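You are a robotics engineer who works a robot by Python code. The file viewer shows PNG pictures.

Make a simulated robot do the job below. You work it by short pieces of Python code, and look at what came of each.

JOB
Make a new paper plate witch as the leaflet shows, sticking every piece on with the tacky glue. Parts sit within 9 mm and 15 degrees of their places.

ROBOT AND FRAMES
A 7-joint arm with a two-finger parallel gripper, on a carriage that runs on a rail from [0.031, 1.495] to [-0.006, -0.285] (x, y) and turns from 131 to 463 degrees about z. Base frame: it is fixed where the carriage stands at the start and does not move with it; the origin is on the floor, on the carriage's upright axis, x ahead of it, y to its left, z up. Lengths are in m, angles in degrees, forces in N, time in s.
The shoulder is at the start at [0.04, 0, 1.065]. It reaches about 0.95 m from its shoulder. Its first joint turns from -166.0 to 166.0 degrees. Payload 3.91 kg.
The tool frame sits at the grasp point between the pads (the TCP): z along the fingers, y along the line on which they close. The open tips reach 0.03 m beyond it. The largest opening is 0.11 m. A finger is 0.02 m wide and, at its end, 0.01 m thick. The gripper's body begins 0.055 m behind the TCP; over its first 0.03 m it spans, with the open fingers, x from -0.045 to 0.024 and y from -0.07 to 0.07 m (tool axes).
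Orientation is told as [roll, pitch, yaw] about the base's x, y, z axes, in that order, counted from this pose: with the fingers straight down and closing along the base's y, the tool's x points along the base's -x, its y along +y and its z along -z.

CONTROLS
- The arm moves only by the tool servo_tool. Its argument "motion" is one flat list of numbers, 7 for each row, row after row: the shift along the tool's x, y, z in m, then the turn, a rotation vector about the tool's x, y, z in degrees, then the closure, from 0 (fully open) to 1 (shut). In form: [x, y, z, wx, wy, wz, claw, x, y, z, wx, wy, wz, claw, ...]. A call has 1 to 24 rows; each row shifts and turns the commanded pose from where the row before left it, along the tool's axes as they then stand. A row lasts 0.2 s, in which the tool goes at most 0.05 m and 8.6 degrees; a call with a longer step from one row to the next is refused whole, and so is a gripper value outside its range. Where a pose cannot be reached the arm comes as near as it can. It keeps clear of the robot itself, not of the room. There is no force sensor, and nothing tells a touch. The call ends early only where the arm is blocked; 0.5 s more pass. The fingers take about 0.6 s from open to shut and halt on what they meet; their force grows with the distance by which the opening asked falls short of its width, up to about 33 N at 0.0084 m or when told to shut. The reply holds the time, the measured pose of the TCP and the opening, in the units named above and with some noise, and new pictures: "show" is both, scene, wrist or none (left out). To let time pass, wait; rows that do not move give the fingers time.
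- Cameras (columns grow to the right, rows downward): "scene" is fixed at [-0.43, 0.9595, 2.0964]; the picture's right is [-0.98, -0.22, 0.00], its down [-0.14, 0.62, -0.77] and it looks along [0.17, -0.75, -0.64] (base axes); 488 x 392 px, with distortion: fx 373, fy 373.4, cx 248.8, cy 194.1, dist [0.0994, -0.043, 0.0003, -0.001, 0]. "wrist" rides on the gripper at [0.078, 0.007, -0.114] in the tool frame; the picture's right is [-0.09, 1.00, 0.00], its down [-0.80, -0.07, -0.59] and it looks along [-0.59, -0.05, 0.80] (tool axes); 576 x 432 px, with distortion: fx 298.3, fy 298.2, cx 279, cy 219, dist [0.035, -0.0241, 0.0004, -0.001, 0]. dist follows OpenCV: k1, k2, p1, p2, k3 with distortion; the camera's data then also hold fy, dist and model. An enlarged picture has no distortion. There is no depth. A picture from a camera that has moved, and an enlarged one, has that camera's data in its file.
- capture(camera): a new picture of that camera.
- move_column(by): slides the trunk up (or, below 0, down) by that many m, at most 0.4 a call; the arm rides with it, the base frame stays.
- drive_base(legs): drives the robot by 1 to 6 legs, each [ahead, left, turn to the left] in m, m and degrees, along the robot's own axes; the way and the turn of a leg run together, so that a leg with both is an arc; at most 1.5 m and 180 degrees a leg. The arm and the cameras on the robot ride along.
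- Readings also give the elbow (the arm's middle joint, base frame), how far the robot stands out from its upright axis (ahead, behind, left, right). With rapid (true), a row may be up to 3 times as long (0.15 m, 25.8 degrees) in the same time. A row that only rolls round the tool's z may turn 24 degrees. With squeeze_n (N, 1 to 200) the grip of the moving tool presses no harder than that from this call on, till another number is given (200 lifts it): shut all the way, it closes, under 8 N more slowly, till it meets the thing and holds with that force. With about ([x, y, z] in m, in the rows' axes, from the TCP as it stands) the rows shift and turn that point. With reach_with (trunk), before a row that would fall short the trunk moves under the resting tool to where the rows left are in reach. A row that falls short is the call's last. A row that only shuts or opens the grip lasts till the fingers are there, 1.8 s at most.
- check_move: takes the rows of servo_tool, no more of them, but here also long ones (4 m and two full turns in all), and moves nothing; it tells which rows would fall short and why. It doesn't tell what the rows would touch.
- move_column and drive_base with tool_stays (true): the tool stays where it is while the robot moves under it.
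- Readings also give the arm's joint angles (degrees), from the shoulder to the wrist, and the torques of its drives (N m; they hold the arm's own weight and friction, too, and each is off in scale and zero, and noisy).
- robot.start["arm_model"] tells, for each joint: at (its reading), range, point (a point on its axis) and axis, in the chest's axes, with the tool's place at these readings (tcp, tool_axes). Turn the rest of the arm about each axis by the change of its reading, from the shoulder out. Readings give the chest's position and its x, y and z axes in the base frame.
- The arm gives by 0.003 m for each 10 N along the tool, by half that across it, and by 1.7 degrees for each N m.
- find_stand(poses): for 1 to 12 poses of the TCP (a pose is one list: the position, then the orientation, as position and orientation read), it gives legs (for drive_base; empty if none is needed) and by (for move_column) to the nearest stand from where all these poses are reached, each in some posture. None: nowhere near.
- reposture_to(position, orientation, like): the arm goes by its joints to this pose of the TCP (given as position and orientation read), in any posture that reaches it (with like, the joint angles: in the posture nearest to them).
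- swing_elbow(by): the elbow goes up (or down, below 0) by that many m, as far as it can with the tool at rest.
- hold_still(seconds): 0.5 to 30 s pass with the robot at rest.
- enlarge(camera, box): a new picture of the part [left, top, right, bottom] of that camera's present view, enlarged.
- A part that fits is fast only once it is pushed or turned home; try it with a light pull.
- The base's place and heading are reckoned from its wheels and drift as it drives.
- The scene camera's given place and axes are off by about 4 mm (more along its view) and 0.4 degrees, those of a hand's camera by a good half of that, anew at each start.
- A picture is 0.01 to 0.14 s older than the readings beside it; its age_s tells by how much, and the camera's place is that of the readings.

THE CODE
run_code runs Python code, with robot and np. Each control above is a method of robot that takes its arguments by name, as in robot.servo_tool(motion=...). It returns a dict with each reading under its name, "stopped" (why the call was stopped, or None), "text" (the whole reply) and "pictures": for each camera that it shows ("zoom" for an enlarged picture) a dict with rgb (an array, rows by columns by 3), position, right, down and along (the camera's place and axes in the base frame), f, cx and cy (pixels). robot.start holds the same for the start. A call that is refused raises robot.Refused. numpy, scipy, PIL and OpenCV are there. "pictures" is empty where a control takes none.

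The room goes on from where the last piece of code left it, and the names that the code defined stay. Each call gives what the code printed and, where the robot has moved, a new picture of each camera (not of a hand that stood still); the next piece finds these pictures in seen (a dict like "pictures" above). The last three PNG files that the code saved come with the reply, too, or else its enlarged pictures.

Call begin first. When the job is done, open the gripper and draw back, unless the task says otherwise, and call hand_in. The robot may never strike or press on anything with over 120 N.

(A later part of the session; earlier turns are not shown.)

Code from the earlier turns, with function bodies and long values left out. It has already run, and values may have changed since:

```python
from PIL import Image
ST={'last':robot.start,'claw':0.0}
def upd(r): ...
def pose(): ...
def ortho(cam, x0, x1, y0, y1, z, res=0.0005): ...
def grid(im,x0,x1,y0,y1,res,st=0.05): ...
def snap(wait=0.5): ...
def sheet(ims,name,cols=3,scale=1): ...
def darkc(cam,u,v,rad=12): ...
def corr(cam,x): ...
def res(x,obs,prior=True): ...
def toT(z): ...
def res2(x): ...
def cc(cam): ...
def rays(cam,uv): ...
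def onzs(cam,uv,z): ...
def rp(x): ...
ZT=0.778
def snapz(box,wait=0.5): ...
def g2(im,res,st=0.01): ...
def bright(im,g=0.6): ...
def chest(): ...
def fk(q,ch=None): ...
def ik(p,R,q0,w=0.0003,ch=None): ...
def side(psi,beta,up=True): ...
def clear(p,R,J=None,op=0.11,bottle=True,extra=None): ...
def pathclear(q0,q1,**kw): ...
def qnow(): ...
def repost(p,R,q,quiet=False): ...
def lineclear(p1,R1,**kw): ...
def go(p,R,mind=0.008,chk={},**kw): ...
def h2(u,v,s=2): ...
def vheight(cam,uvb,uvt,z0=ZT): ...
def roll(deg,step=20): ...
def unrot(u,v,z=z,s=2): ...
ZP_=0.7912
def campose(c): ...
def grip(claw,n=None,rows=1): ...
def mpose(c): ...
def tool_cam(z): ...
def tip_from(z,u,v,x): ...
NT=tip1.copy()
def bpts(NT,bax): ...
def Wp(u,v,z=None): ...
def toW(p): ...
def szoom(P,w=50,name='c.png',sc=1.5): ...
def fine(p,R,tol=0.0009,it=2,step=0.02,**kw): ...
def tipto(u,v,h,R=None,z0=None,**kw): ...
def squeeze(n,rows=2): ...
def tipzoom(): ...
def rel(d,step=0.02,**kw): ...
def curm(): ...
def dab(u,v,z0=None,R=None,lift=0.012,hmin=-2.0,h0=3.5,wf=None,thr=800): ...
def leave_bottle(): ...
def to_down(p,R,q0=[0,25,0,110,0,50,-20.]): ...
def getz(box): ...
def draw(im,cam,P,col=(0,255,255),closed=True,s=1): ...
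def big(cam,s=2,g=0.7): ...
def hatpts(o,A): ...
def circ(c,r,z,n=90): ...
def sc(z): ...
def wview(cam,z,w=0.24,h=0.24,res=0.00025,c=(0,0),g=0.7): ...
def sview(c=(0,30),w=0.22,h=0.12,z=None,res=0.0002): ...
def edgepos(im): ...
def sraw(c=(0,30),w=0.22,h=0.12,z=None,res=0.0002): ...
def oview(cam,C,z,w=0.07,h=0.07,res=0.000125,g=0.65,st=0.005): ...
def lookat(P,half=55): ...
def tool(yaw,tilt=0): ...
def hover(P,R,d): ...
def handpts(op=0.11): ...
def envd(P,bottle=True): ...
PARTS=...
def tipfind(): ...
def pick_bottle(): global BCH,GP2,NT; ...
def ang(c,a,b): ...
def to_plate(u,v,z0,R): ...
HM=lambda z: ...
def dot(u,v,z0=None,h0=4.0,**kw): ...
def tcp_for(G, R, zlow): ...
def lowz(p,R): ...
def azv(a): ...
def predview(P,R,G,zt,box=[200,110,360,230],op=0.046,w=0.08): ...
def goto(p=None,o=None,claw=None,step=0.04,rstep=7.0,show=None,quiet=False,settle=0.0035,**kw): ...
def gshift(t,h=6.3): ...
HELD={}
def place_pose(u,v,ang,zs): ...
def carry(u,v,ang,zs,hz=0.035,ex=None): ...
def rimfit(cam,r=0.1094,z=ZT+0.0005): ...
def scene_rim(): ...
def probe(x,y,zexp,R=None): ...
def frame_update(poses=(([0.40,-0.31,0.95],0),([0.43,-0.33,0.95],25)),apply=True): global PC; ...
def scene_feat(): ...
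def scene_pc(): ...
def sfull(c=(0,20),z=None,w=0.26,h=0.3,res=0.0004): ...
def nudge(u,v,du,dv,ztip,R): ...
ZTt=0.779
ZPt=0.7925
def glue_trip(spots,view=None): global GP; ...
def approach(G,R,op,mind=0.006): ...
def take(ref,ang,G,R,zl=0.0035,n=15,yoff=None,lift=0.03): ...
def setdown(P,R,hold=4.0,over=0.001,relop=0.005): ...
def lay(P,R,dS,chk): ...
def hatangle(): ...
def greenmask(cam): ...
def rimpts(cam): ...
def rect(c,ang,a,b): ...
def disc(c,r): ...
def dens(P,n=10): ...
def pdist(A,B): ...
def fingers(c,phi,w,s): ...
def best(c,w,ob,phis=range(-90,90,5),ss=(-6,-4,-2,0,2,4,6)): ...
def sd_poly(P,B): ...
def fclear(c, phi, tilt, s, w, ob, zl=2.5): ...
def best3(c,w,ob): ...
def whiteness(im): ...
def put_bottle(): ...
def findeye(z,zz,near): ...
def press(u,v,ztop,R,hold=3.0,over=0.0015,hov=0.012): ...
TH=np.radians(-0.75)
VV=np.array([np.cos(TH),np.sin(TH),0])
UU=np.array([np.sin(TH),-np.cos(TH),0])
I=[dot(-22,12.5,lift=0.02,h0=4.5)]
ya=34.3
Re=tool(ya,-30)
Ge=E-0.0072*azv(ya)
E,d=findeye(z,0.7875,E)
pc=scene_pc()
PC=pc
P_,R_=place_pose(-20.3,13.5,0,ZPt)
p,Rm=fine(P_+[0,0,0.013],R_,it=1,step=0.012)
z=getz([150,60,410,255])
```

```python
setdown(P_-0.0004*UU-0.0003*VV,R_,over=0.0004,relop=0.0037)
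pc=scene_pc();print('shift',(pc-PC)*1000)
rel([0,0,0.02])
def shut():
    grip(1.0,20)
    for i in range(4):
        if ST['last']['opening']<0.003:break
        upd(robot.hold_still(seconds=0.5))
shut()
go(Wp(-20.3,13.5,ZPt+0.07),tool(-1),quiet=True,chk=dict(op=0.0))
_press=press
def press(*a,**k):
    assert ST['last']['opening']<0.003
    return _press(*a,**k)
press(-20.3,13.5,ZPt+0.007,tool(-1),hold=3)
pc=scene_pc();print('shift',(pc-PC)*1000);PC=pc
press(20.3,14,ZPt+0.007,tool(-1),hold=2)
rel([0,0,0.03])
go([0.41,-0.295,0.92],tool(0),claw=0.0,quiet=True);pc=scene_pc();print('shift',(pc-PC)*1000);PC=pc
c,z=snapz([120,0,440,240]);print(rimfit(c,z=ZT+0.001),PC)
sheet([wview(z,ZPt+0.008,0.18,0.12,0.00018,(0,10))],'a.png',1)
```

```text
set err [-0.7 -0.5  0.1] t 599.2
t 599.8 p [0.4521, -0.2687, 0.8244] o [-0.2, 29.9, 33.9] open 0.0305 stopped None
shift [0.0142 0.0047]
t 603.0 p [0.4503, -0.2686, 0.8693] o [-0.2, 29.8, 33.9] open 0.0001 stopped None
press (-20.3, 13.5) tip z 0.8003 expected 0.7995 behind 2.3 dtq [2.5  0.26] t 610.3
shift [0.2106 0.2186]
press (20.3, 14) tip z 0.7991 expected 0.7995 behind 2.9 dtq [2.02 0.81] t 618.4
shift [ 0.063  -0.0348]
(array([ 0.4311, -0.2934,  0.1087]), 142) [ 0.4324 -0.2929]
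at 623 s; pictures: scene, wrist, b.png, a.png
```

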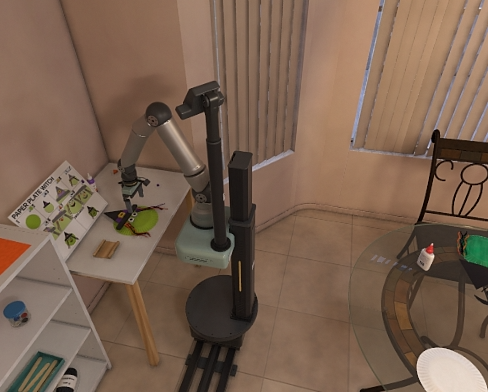

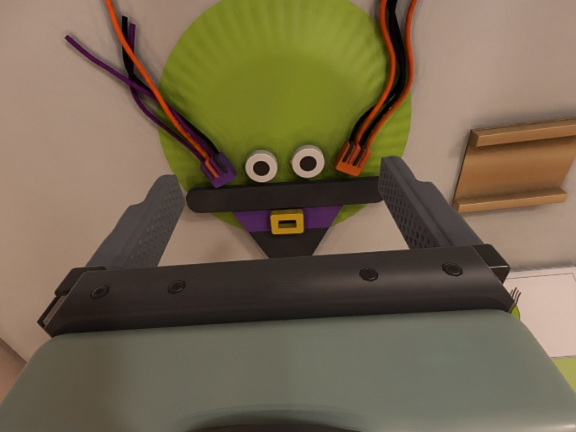

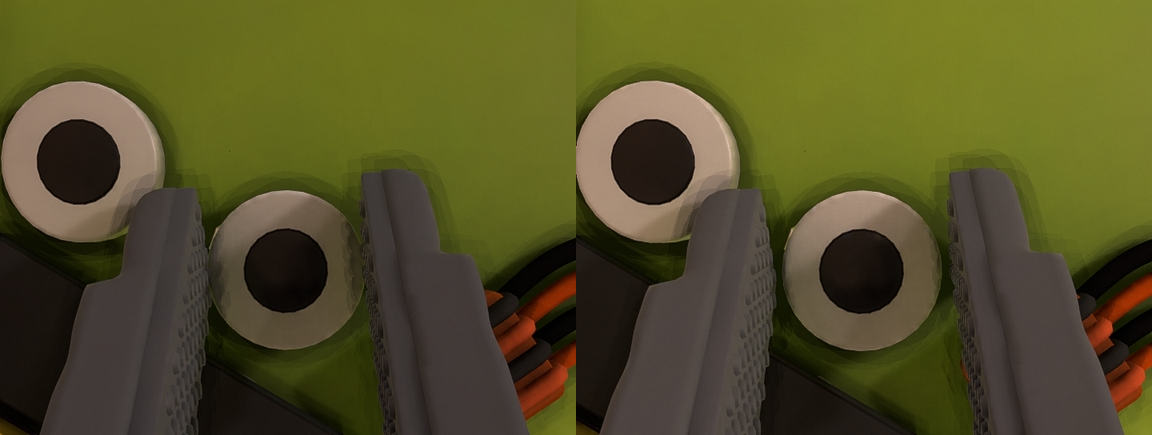

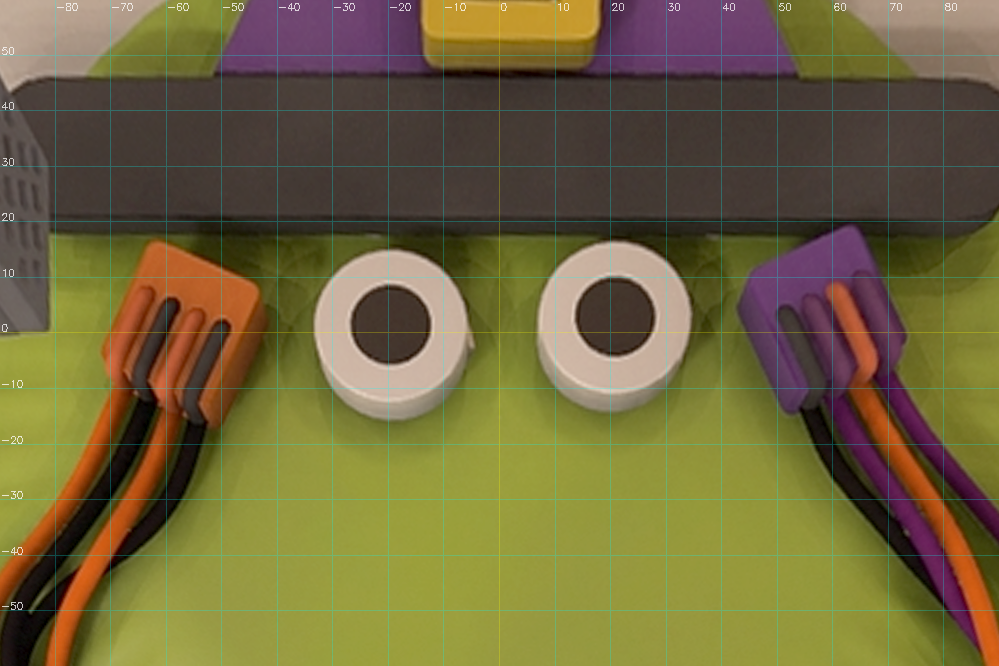

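```python
M=np.array([0.7346,-0.6581,ZT]);yn=-56.3
for t in(22,26,30):
    R=tool(yn,t);P=tcp_for(M+0.004*azv(yn),R,ZTt+0.003);q,e=ik(P+[0,0,0.03],R,np.array([28,75,0,40,0,45,25.]));print(t,q.round(0),round(e,4),{k:round(v,3) for k,v in clear(P,R,fk(q)[2],op=0.04).items()})
Rn=tool(yn,26);Gn=M+0.004*azv(yn)
go([0.55,-0.50,0.93],tool(-30,10),claw=1-0.04/0.11,quiet=True)
go([0.66,-0.60,0.89],Rn,quiet=True,step=0.025,chk=dict(op=0.04))
Pn=approach(Gn,Rn,0.040);print(ST['last']['joint angles'])
Image.fromarray(predview(Pn,Rn,M,ZT+0.012,[190,90,370,225],op=0.040)).save('a.png')
```

```text
22 [25. 78. -8. 31. -5. 53. 33.] 0.0 {'table': 0.004, 'wallY': 0.045, 'wallX': 0.038, 'leaf': 0.116, 'shelf': 0.382, 'bottle': 0.086}
26 [ 23.  74. -10.  40.  -5.  44.  36.] 0.0 {'table': 0.004, 'wallY': 0.05, 'wallX': 0.041, 'leaf': 0.122, 'shelf': 0.374, 'bottle': 0.081}
30 [ 20.  71. -14.  47.  -6.  37.  38.] 0.0 {'table': 0.004, 'wallY': 0.055, 'wallX': 0.044, 'leaf': 0.116, 'shelf': 0.366, 'bottle': 0.073}
{'table': 0.004, 'wallY': 0.05, 'wallX': 0.041, 'leaf': 0.122, 'shelf': 0.59, 'bottle': 0.081}
[16.9, 75.8, -26.8, 42.0, 15.5, 42.1, 27.7]
at 629 s; pictures: scene, wrist, a.png
```

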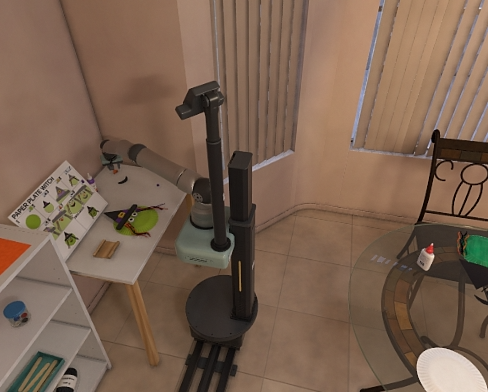

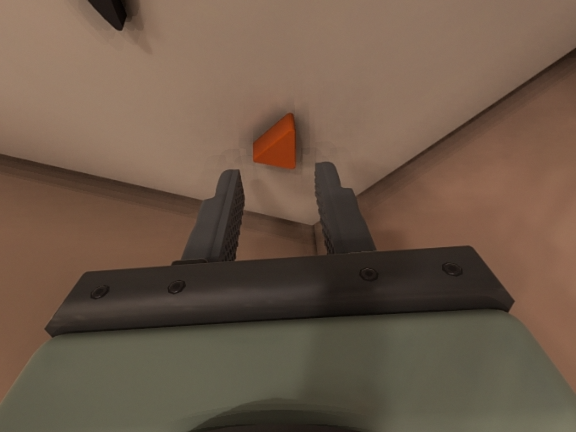

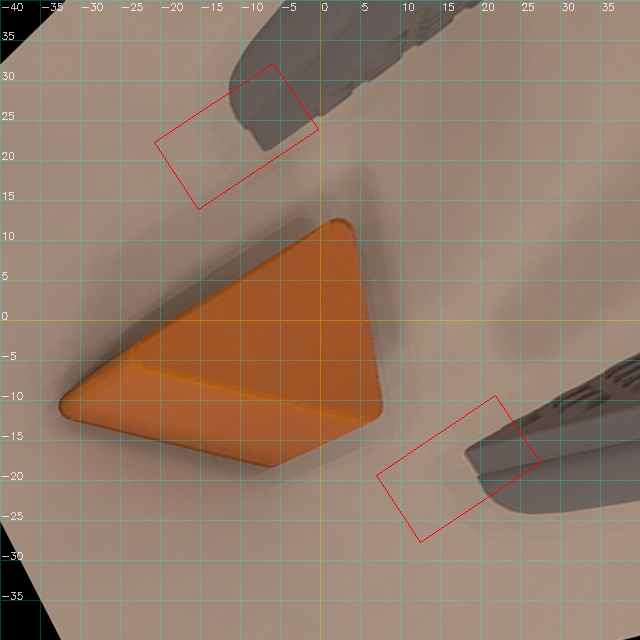

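```python
M2=M+[-0.0019,-0.0004,0]
take(M2,0,M2+0.004*azv(yn),Rn,zl=0.003,n=10,yoff=0,lift=0.025)
sheet([HELD['z0'],HELD['z1']],'b.png',2)
assert ST['last']['opening']>0.02
```

```text
take err [-0.4 -1.   0.1]
t 632.6 p [0.7285, -0.6519, 0.8126] o [-0.1, -25.9, -56.2] open 0.0237 stopped None
off [0.0074 0.     0.0343] open 0.0237
at 633 s; pictures: scene, wrist, b.png
```

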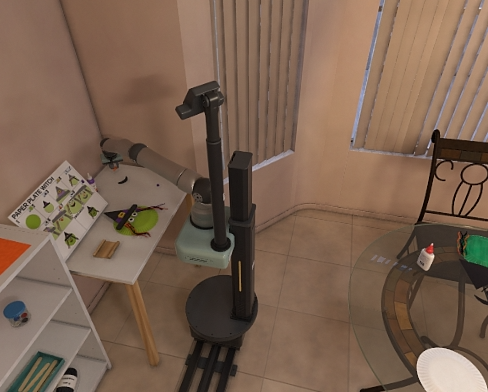

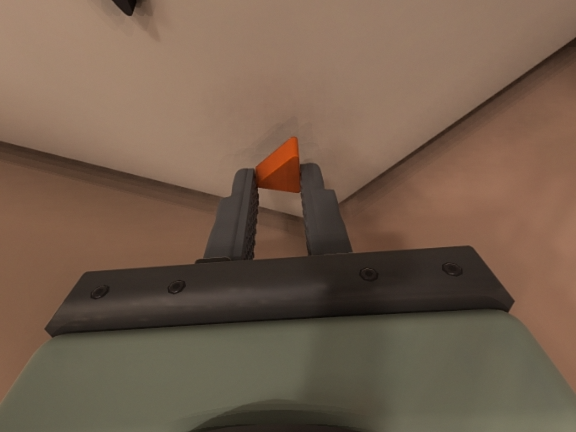

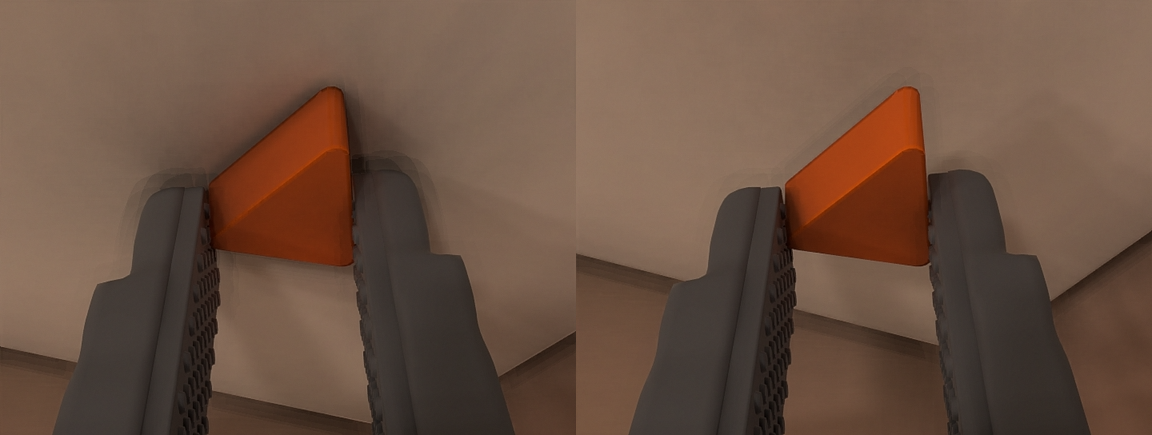

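```python
NEW=np.array([0.56,-0.53,ZTt]);Rs=tool(yn-35,26);Ps=NEW-Rs@HELD['off']
p,R=pose();go(p+[-0.05,0.03,0.015],R,step=0.02,quiet=True,chk=dict(op=0.024))
go(Ps+[0,0,0.03],Rs,step=0.03,quiet=True,chk=dict(op=0.024))
fine(Ps+[0,0,0.012],Rs,it=0)
setdown(Ps,Rs,hold=0.5,over=0.0003,relop=0.012)
rel([0,0,0.03])
yg=yn-35+180
go([0.56,-0.53,0.89],tool(0),quiet=True,rstep=8)
go([0.56,-0.53,0.85],tool(yg),quiet=True,rstep=8,claw=1-0.04/0.11);print(ST['last']['joint angles'])
Pn=tcp_for(NEW,tool(yg),ZTt+0.003);upd(robot.hold_still(seconds=0.5))
Image.fromarray(predview(Pn,tool(yg),NEW,ZT+0.012,[190,90,370,225],op=0.040)).save('a.png')
```

```text
set err [1.4 0.5 0.9] t 639.7
t 640.3 p [0.5608, -0.5215, 0.8113] o [0.1, -25.9, -91.1] open 0.0356 stopped None
[37.8, 50.1, 15.9, 86.3, -17.1, 46.3, -104.1]
at 648 s; pictures: scene, wrist, b.png, a.png
```

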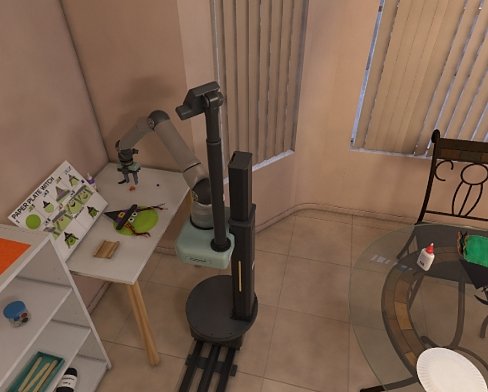

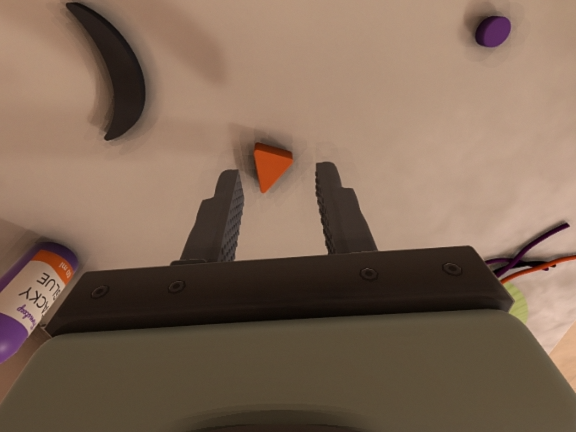

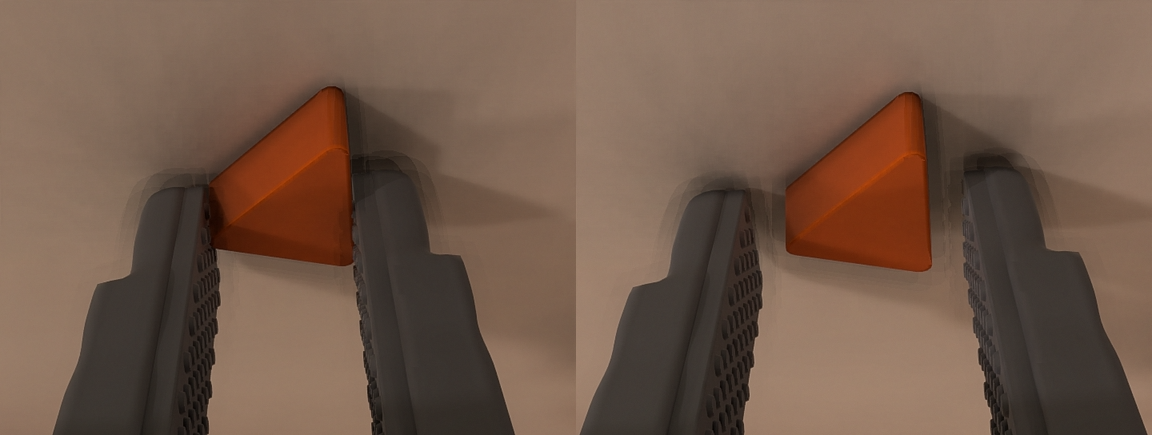

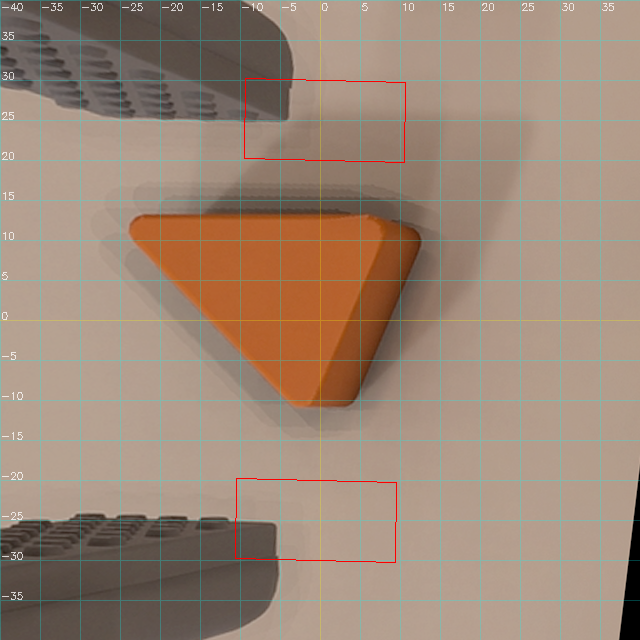

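```python
NM=np.array([0.56125,-0.5282,ZT]);NCe=np.array([0.5646,-0.5237,ZT])
DOFF=np.array([3.8,-3.6])
go([0.52,-0.47,0.95],tool(30),quiet=True,rstep=8)
PC=scene_pc();print(PC)
glue_trip([(0,-22.5)])
```

```text
[ 0.4323 -0.2928]
Traceback (most recent call last):
  File "code93", line 6, in <module>
    glue_trip([(0,-22.5)])
    ~~~~~~~~~^^^^^^^^^^^^^
  File "code68", line 5, in glue_trip
    pick_bottle()
    ~~~~~~~~~~~^^
  File "code51", line 17, in pick_bottle
    repost(pv,Rv,qv,True)
    ~~~~~~^^^^^^^^^^^^^^^
  File "code23", line 3, in repost
    r=upd(robot.reposture_to(position=[float(x) for x in p],orientation=[float(x) for x in R2ori(R)],like=[float(x) for x in q]))
          ~~~~~~~~~~~~~~~~~~^^^^^^^^^^^^^^^^^^^^^^^^^^^^^^^^^^^^^^^^^^^^^^^^^^^^^^^^^^^^^^^^^^^^^^^^^^^^^^^^^^^^^^^^^^^^^^^^^^^^
Refused: it found no way there; nothing moved
at 650 s; pictures: scene, wrist, 1138_zoom.png
```

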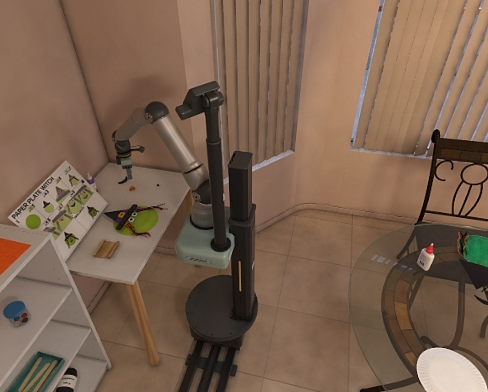

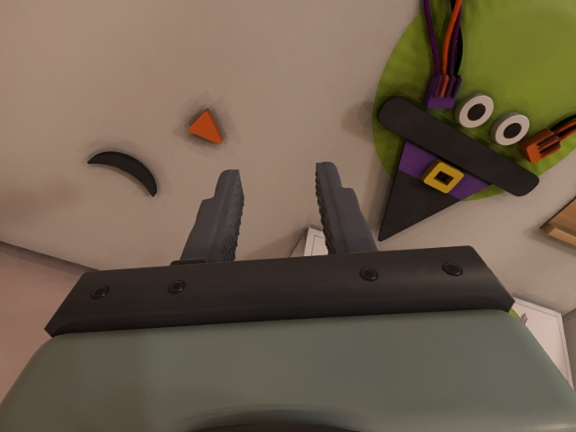

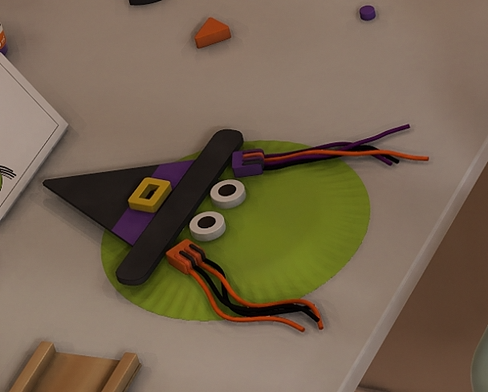

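```python
go([0.45,-0.36,0.98],tool(0),quiet=True)
glue_trip([(0,-22.5)])
```

```text
grasp err [ 0.1307 -0.1502 -0.5651]
t 661.1 p [0.7503, -0.4613, 0.8335] o [-0.4, 78.2, -165.2] open 0.0379 stopped None
tip px 179 69 0.96 [ 0.0727  0.0002 -0.004 ] 0.0379
t 667.5 p [0.4341, -0.263, 0.9558] o [0.1, -65.1, 49.8] open 0.0379 stopped None
[17.1, 27.6, -11.2, 141.4, -82.1, -68.0, 13.4]
tip [ -4.2274 -18.7864   3.5843]
(np.float64(-3.8), np.float64(-18.9)) [(np.float64(3.6), np.float64(3.6), 0), (np.float64(2.6), np.float64(2.5), 8719)] t 670.5
at 672 s; pictures: scene, wrist, b.png
```

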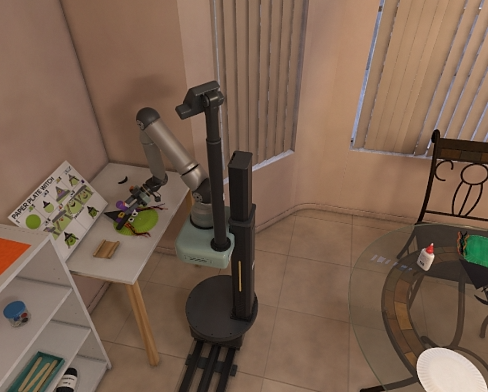

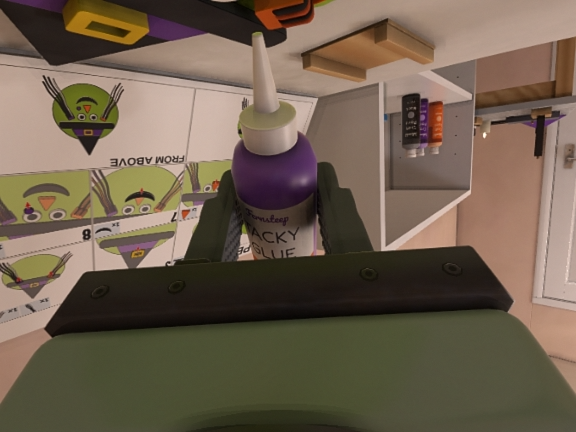

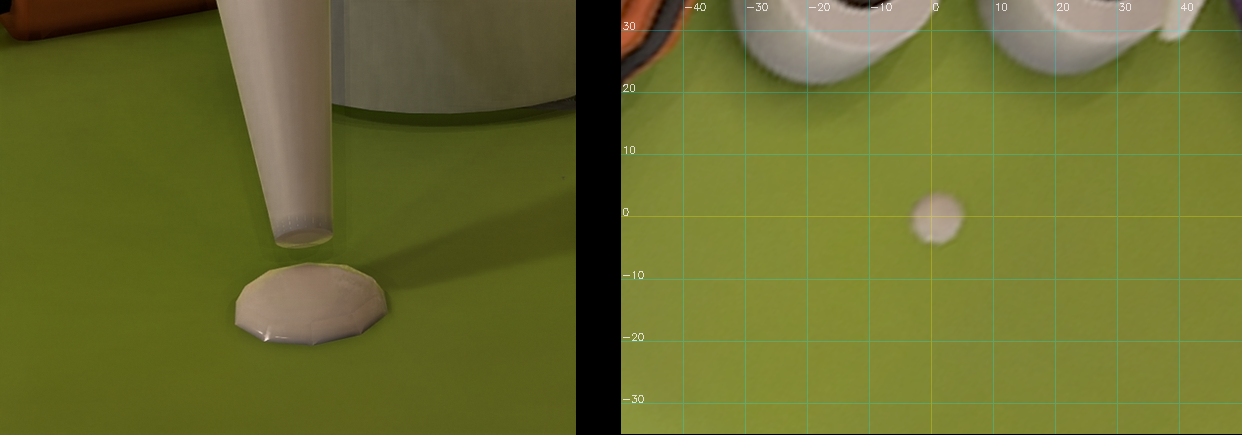

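```python
put_bottle();leave_bottle()
Rn=tool(90)
to_down([0.54,-0.50,0.91],Rn,[28,40,0,98,0,42,-115.])
Pn=approach(NM,Rn,0.040)
im0=predview(Pn,Rn,NM,ZT+0.012,[190,90,370,225],op=0.040,w=0.054)
take(NCe,66.5,NM,Rn,zl=0.0035,n=10,yoff=-0.00335)
pc=scene_pc();print(pc-PC);PC=pc
P_,R_=carry(0.2,-22,0,ZPt,hz=0.04)
z=getz([150,60,410,255]);sheet([im0,HELD['z1'],z,wview(z,ZPt+0.018,0.07,0.054,0.000125,(0.2,-22))],'a.png',2)
```

```text
t 675.0 p [0.4354, -0.2613, 0.9497] o [-0.1, 65.0, -130.0] open 0.0379 stopped None
[11.3, 29.2, -17.1, 140.9, -80.9, -70.9, -166.7]
put [-0.3  0.7 -0.2]
t 681.3 p [0.7488, -0.46, 0.8343] o [1.3, 77.8, -163.8] open 0.068 stopped None
tip px after release 185 77 0.96
t 686.3 p [0.5394, -0.5, 0.9109] o [-0.1, -0.1, 90.1] open 0.068 stopped None
[27.4, 39.7, 2.8, 93.5, -2.2, 46.8, -114.0]
{'table': 0.004, 'wallY': 0.107, 'wallX': 0.197, 'leaf': 0.1, 'shelf': 0.563, 'bottle': 0.114}
take err [0.7 2.  0.4]
t 691.7 p [0.562, -0.527, 0.8141] o [0.0, -0.1, 90.3] open 0.0235 stopped None
off [-0.0029 -0.0034  0.0341] open 0.0235
[ 0. -0.]
hover err [0.1 0.2 6.2] t 697.3 [-4.1, 31.6, -10.0, 131.5, 17.5, 17.6, -44.1]
at 697 s; pictures: scene, wrist, a.png
```

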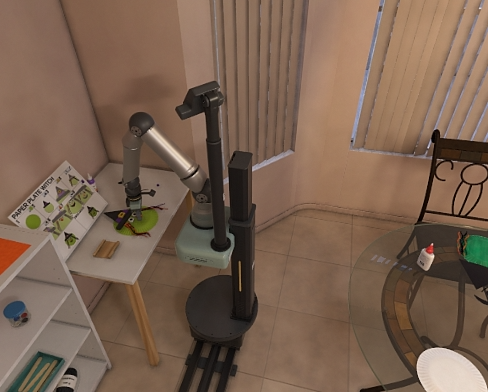

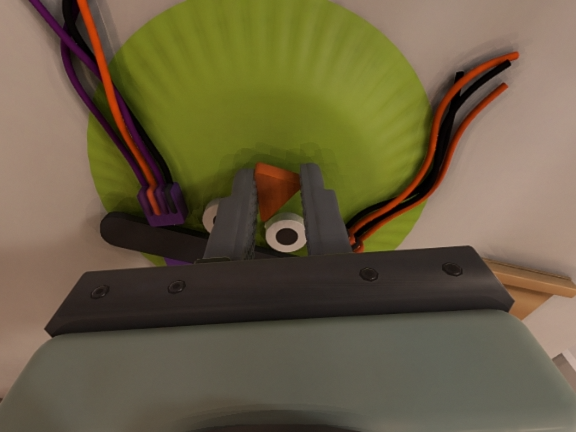

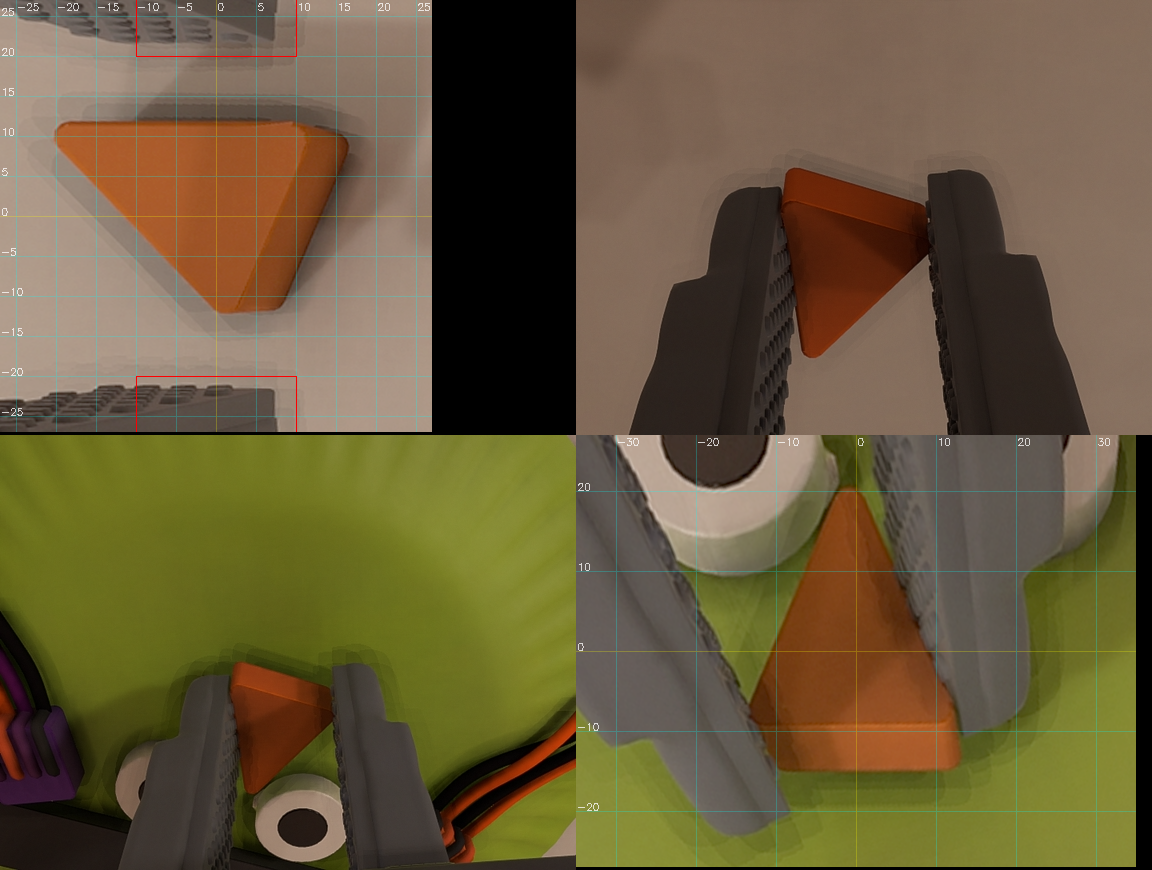

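```python
setdown(P_+0.0005*UU-0.0007*VV,R_,over=0.0008,relop=0.006)
rel([0,0,0.012]);shut()
press(0.2,-22,ZPt+0.012,tool(20),hold=3)
rel([0,0,0.03])
go([0.41,-0.295,0.92],tool(0),claw=0.0,quiet=True);pc=scene_pc();print('shift',(pc-PC)*1000);PC=pc
c,z=snapz([120,0,440,240]);print(rimfit(c,z=ZT+0.001),PC)
A_=wview(z,ZPt+0.011,0.16,0.12,0.00018,(0,-10))
go([0.55,-0.48,0.92],tool(-50),quiet=True)
MO=np.array([0.640,-0.588,ZT]);Rm_=tool(-100.4)
go(tcp_for(MO+[-0.002,0.004,0],Rm_,ZTt+0.035),Rm_,claw=0.3,quiet=True,step=0.025);print(ST['last']['joint angles'])
zm=lookat(MO+[0,0,0.007],65)
sheet([A_,oview(zm,MO,ZTt+0.006,0.09,0.083)],'a.png',2)
```

```text
set err [ 0.7 -1.9 -0.2] t 703.1
t 703.7 p [0.4057, -0.2929, 0.8258] o [0.3, 0.1, 23.0] open 0.0294 stopped None
t 706.7 p [0.4061, -0.2927, 0.8631] o [0.3, 0.1, 22.9] open 0.0 stopped None
press (0.2, -22) tip z 0.8038 expected 0.8045 behind 1.7 dtq [ 0.92 -0.03] t 713.3
shift [ 0.1642 -0.7848]
(array([ 0.4336, -0.2937,  0.1092]), 139) [ 0.4325 -0.2936]
[10.4, 69.8, -40.9, 56.7, 42.3, 66.0, 52.9]
at 722 s; pictures: scene, wrist, b.png, a.png
```

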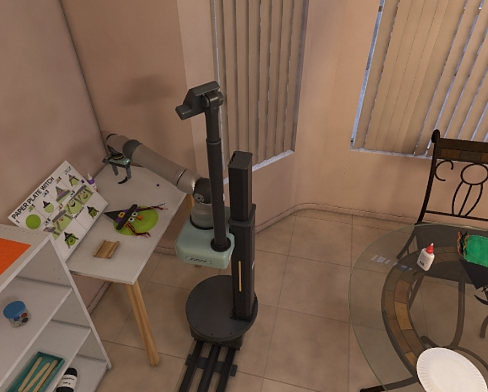

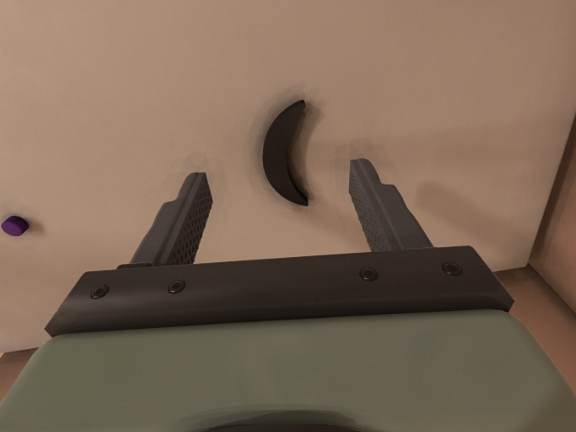

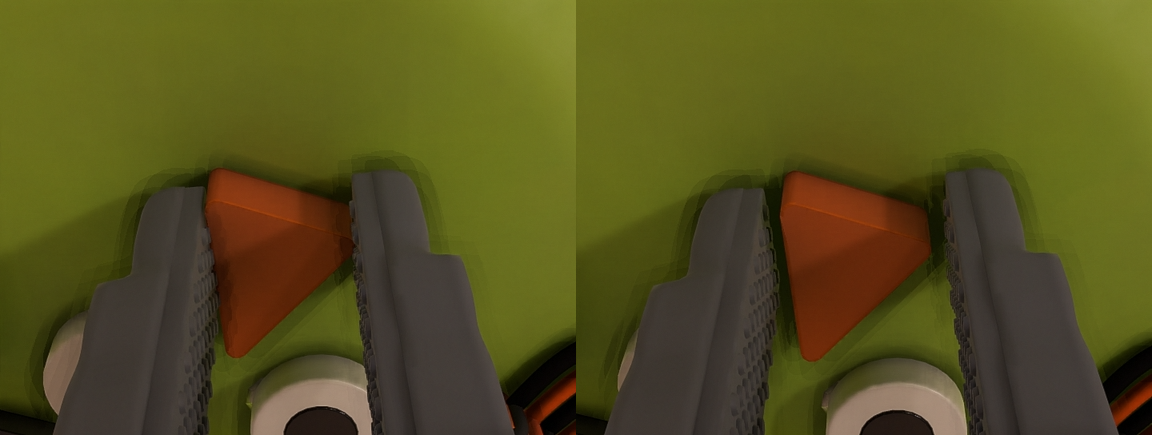

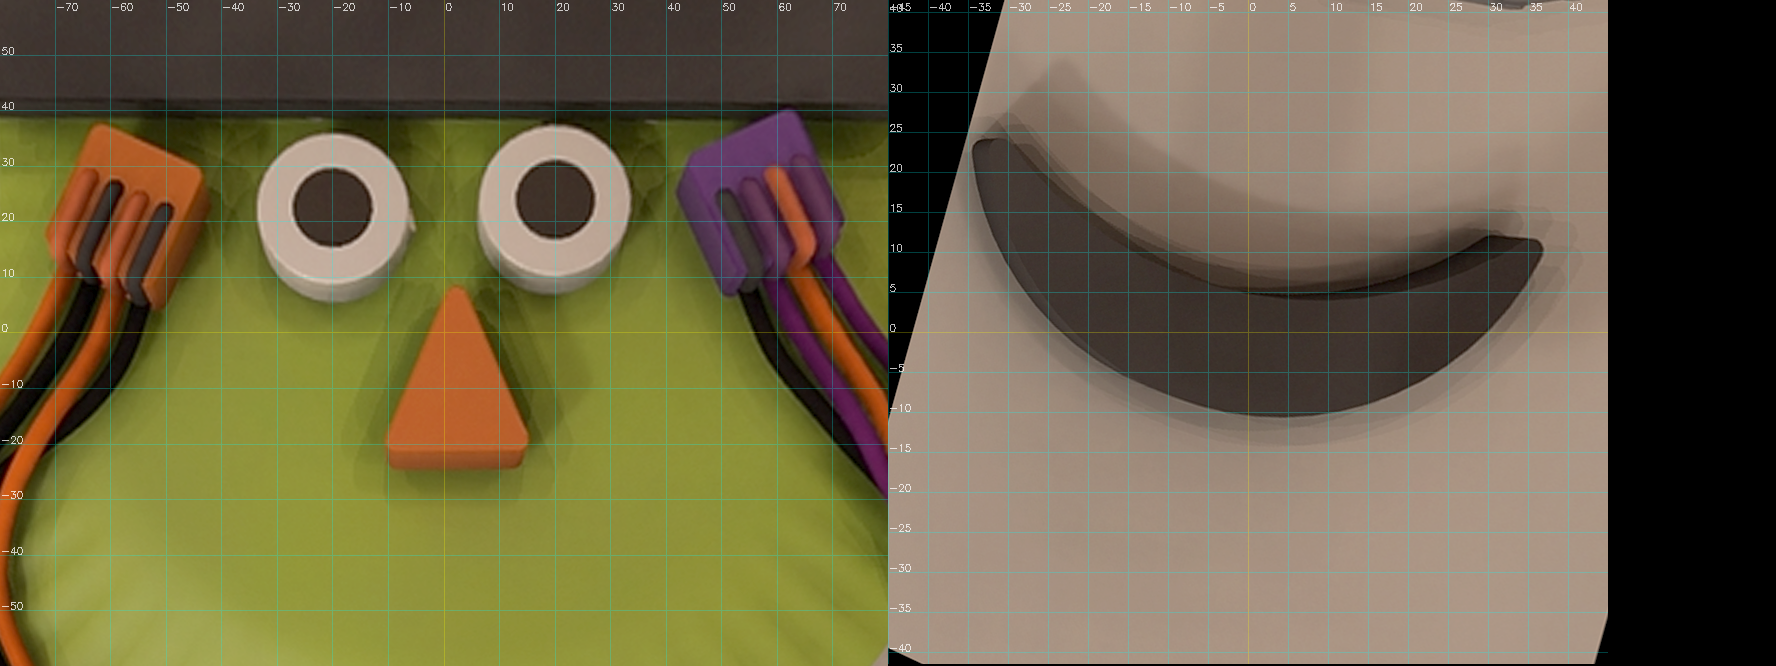

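```python
MG=np.array([0.6377,-0.5865,ZT])
go([0.56,-0.50,0.92],tool(-50),quiet=True,step=0.03);go([0.45,-0.36,0.98],tool(0),quiet=True)
RGL=side(68,25,False);DOFF=np.array([4.8,-2.0])
for u in(-14,14):
    P=Wp(u-DOFF[0],-53.5-DOFF[1],ZP_+0.003)-RGL@NT;q,e=ik(P,RGL,np.array([17,45,-15,130,-90,-75,10.]));print(q.round(0),e,{k:round(v,3) for k,v in clear(P,RGL,fk(q)[2],op=0.04).items()})
PC=scene_pc()
glue_trip([(-13,-53.5),(14,-53.5)])
```

```text
[ 15.  46. -14. 135. -92. -75.  -2.] 4.811167020046269e-08 {'table': 0.031, 'wallY': 0.275, 'wallX': 0.384, 'leaf': 0.191, 'shelf': 0.287, 'bottle': 0.328}
[ 18.  47. -15. 133. -96. -76.  -0.] 3.894984696141176e-08 {'table': 0.031, 'wallY': 0.247, 'wallX': 0.384, 'leaf': 0.191, 'shelf': 0.315, 'bottle': 0.319}
grasp err [-0.6096  0.815  -0.6727]
t 735.6 p [0.7486, -0.4599, 0.8347] o [-1.7, 78.1, -166.6] open 0.0374 stopped None
tip px 181 75 0.96 [ 0.0723  0.0003 -0.004 ] 0.0374
t 742.4 p [0.3951, -0.2448, 0.9532] o [-0.2, -64.7, 68.2] open 0.0375 stopped None
[5.5, 30.7, -25.0, 138.6, -98.1, -78.7, 12.0]
tip [-17.8224 -51.4191   3.5761]
(np.float64(-17.8), np.float64(-51.5)) [(np.float64(3.6), np.float64(3.6), 0), (np.float64(2.6), np.float64(2.4), 8406)] t 745.6
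tip [ 10.0909 -51.4066   4.3109]
(np.float64(9.2), np.float64(-51.5)) [(np.float64(4.3), np.float64(4.3), 0), (np.float64(3.3), np.float64(4.4), 0), (np.float64(2.3), np.float64(3.2), 0), (np.float64(1.3), np.float64(1.7), 6667)] t 750.6
at 752 s; pictures: scene, wrist, b.png
```

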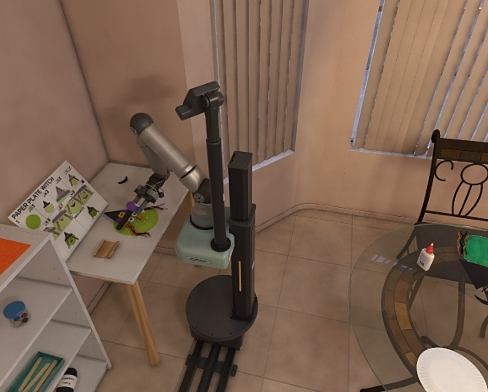

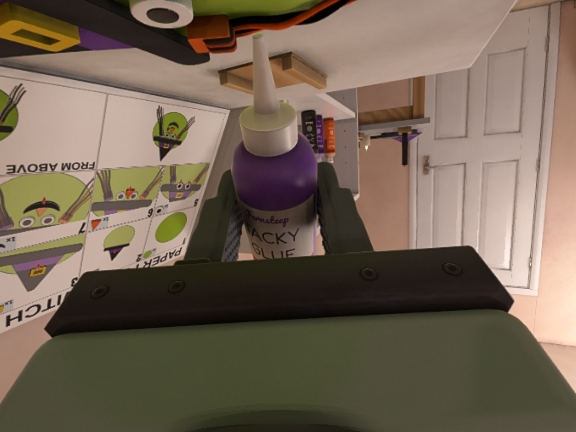

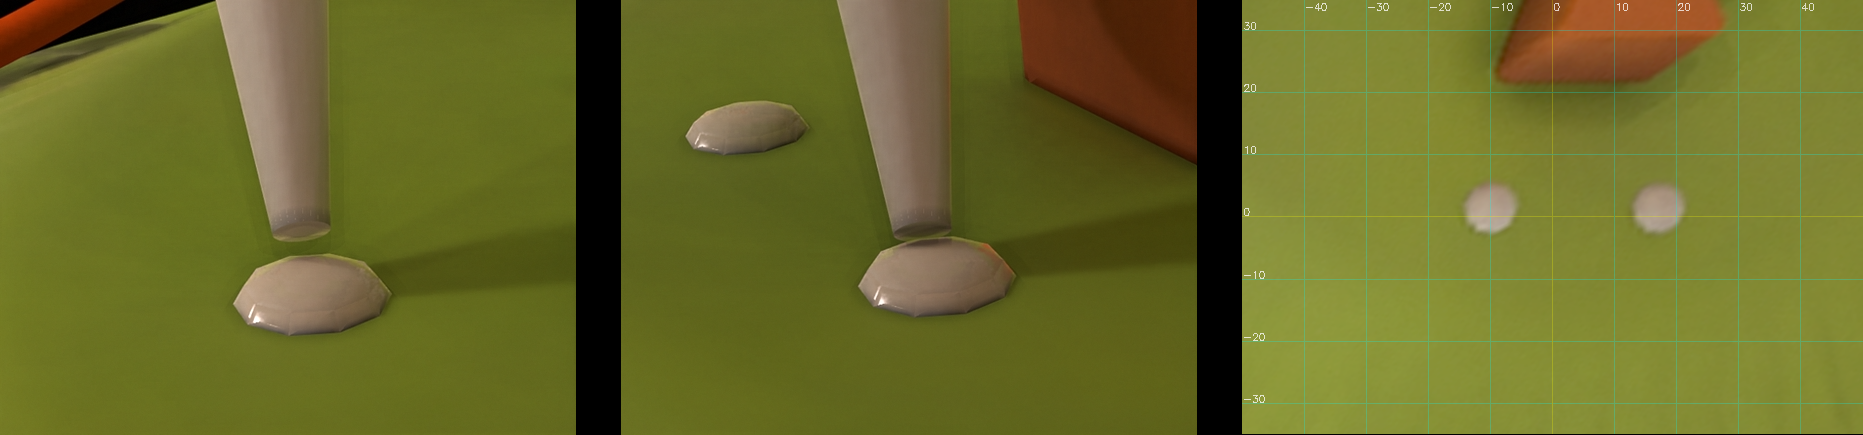

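```python
put_bottle();leave_bottle()
Rm_=tool(-100.6)
to_down([0.60,-0.55,0.91],Rm_,[20,52,-10,72,10,55,70.])
Pm=approach(MG,Rm_,0.032)
im0=predview(Pm,Rm_,MG,ZTt+0.006,[170,60,390,240],op=0.032,w=0.08)
Image.fromarray(im0).save('a.png');print(ST['last']['t'],ST['last']['joint angles'])
```

```text
t 755.3 p [0.3934, -0.2713, 0.9493] o [1.0, 65.0, -111.5] open 0.0375 stopped None
[16.0, 30.8, -18.1, 136.8, -102.3, -76.5, -168.1]
put [ 0.3 -0.6  0.4]
t 760.6 p [0.7497, -0.4616, 0.8356] o [1.0, 78.5, -164.3] open 0.0677 stopped None
tip px after release 187 77 0.97
Traceback (most recent call last):
  File "code98", line 4, in <module>
    to_down([0.60,-0.55,0.91],Rm_,[20,52,-10,72,10,55,70.])
    ~~~~~~~^^^^^^^^^^^^^^^^^^^^^^^^^^^^^^^^^^^^^^^^^^^^^^^^
  File "code40", line 8, in to_down
    if min(c.values())<0.03 or e>0.001: raise Exception((q,e,c))
                                        ^^^^^^^^^^^^^^^^^^^^^^^^
Exception: (array([ 21.1083,  50.1265, -10.0835,  73.7506,   9.2343,  56.88  ,  67.7417]), np.float64(9.707523823826936e-09), {'table': 0.073, 'wallY': 0.025, 'wallX': 0.128, 'leaf': 0.068, 'shelf': 0.354, 'bottle': 0.101})
at 762 s; pictures: scene, wrist, 1306_zoom.png
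```

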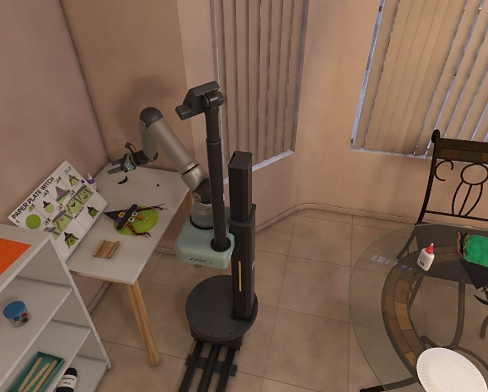

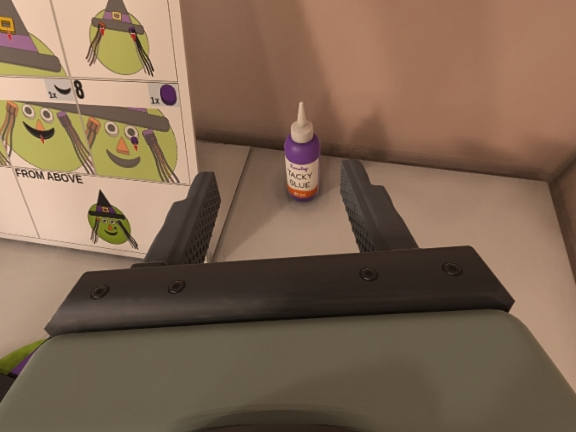

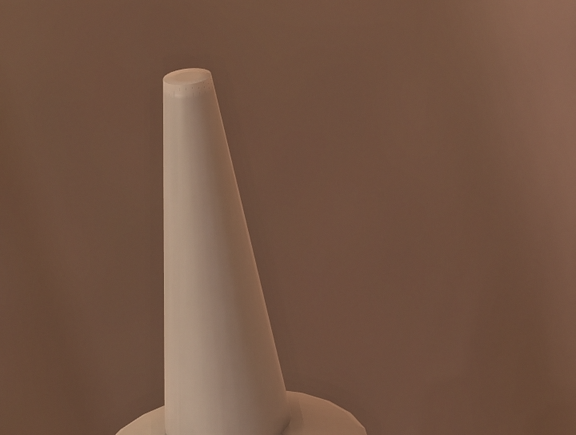

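```python
to_down([0.56,-0.47,0.92],tool(-50),[15,42,-10,90,10,48,25.])
go([0.62,-0.56,0.89],Rm_,quiet=True,step=0.03,claw=1-0.032/0.11,chk=dict(op=0.07))
Pm=approach(MG,Rm_,0.032)
im0=predview(Pm,Rm_,MG,ZTt+0.006,[170,60,390,240],op=0.032,w=0.08)
Image.fromarray(im0).save('a.png');print(ST['last']['t'],ST['last']['joint angles'])
```

```text
t 766.4 p [0.5608, -0.4706, 0.9209] o [0.1, 0.0, -49.9] open 0.0677 stopped None
[14.4, 40.0, -10.5, 91.7, 9.1, 49.1, 21.3]
{'table': 0.004, 'wallY': 0.103, 'wallX': 0.117, 'leaf': 0.098, 'shelf': 0.566, 'bottle': 0.078}
770.8 [19.2, 66.2, -20.0, 57.4, 21.5, 59.3, 61.5]
at 771 s; pictures: scene, wrist, a.png
```

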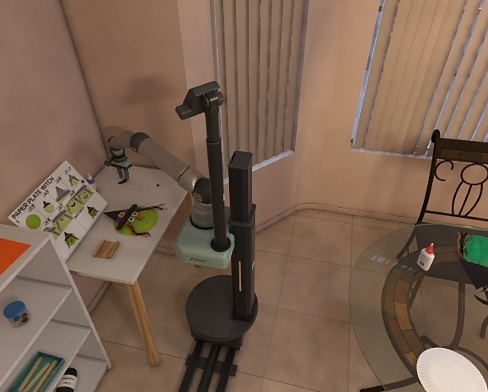

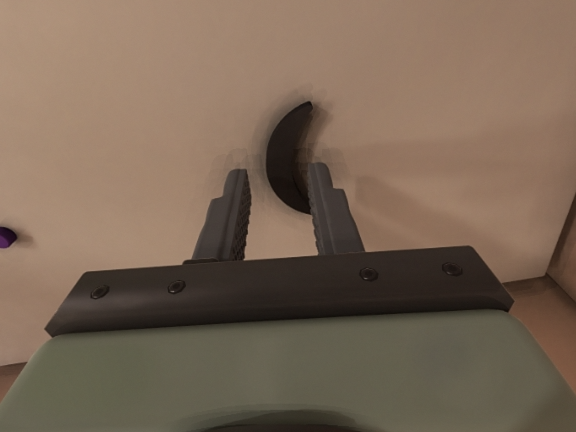

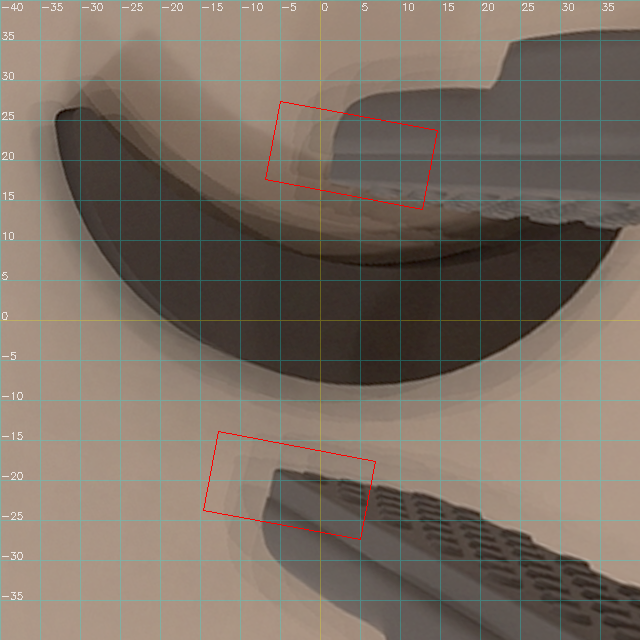

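```python
MG2=MG+[0.0005,-0.0003,0]
take(MG2,-10.6,MG2,Rm_,zl=0.0025,n=10,yoff=0)
pc=scene_pc();print(pc-PC);PC=pc
P_,R_=carry(0.5,-55.8,0,ZPt,hz=0.045)
z=getz([130,40,430,255]);sheet([HELD['z0'],HELD['z1'],z,wview(z,ZPt+0.0135,0.1,0.0755,0.000174,(0,-50))],'a.png',2)
```

```text
take err [-1.   0.2 -0.3]
t 773.9 p [0.6372, -0.5859, 0.8119] o [0.4, 0.0, -100.5] open 0.0158 stopped None
off [-0.      0.      0.0323] open 0.0158
[0. 0.]
hover err [0.9 0.1 7. ] t 779.2 [-6.1, 30.4, -12.8, 136.1, 24.6, 15.6, 61.9]
at 779 s; pictures: scene, wrist, a.png
```

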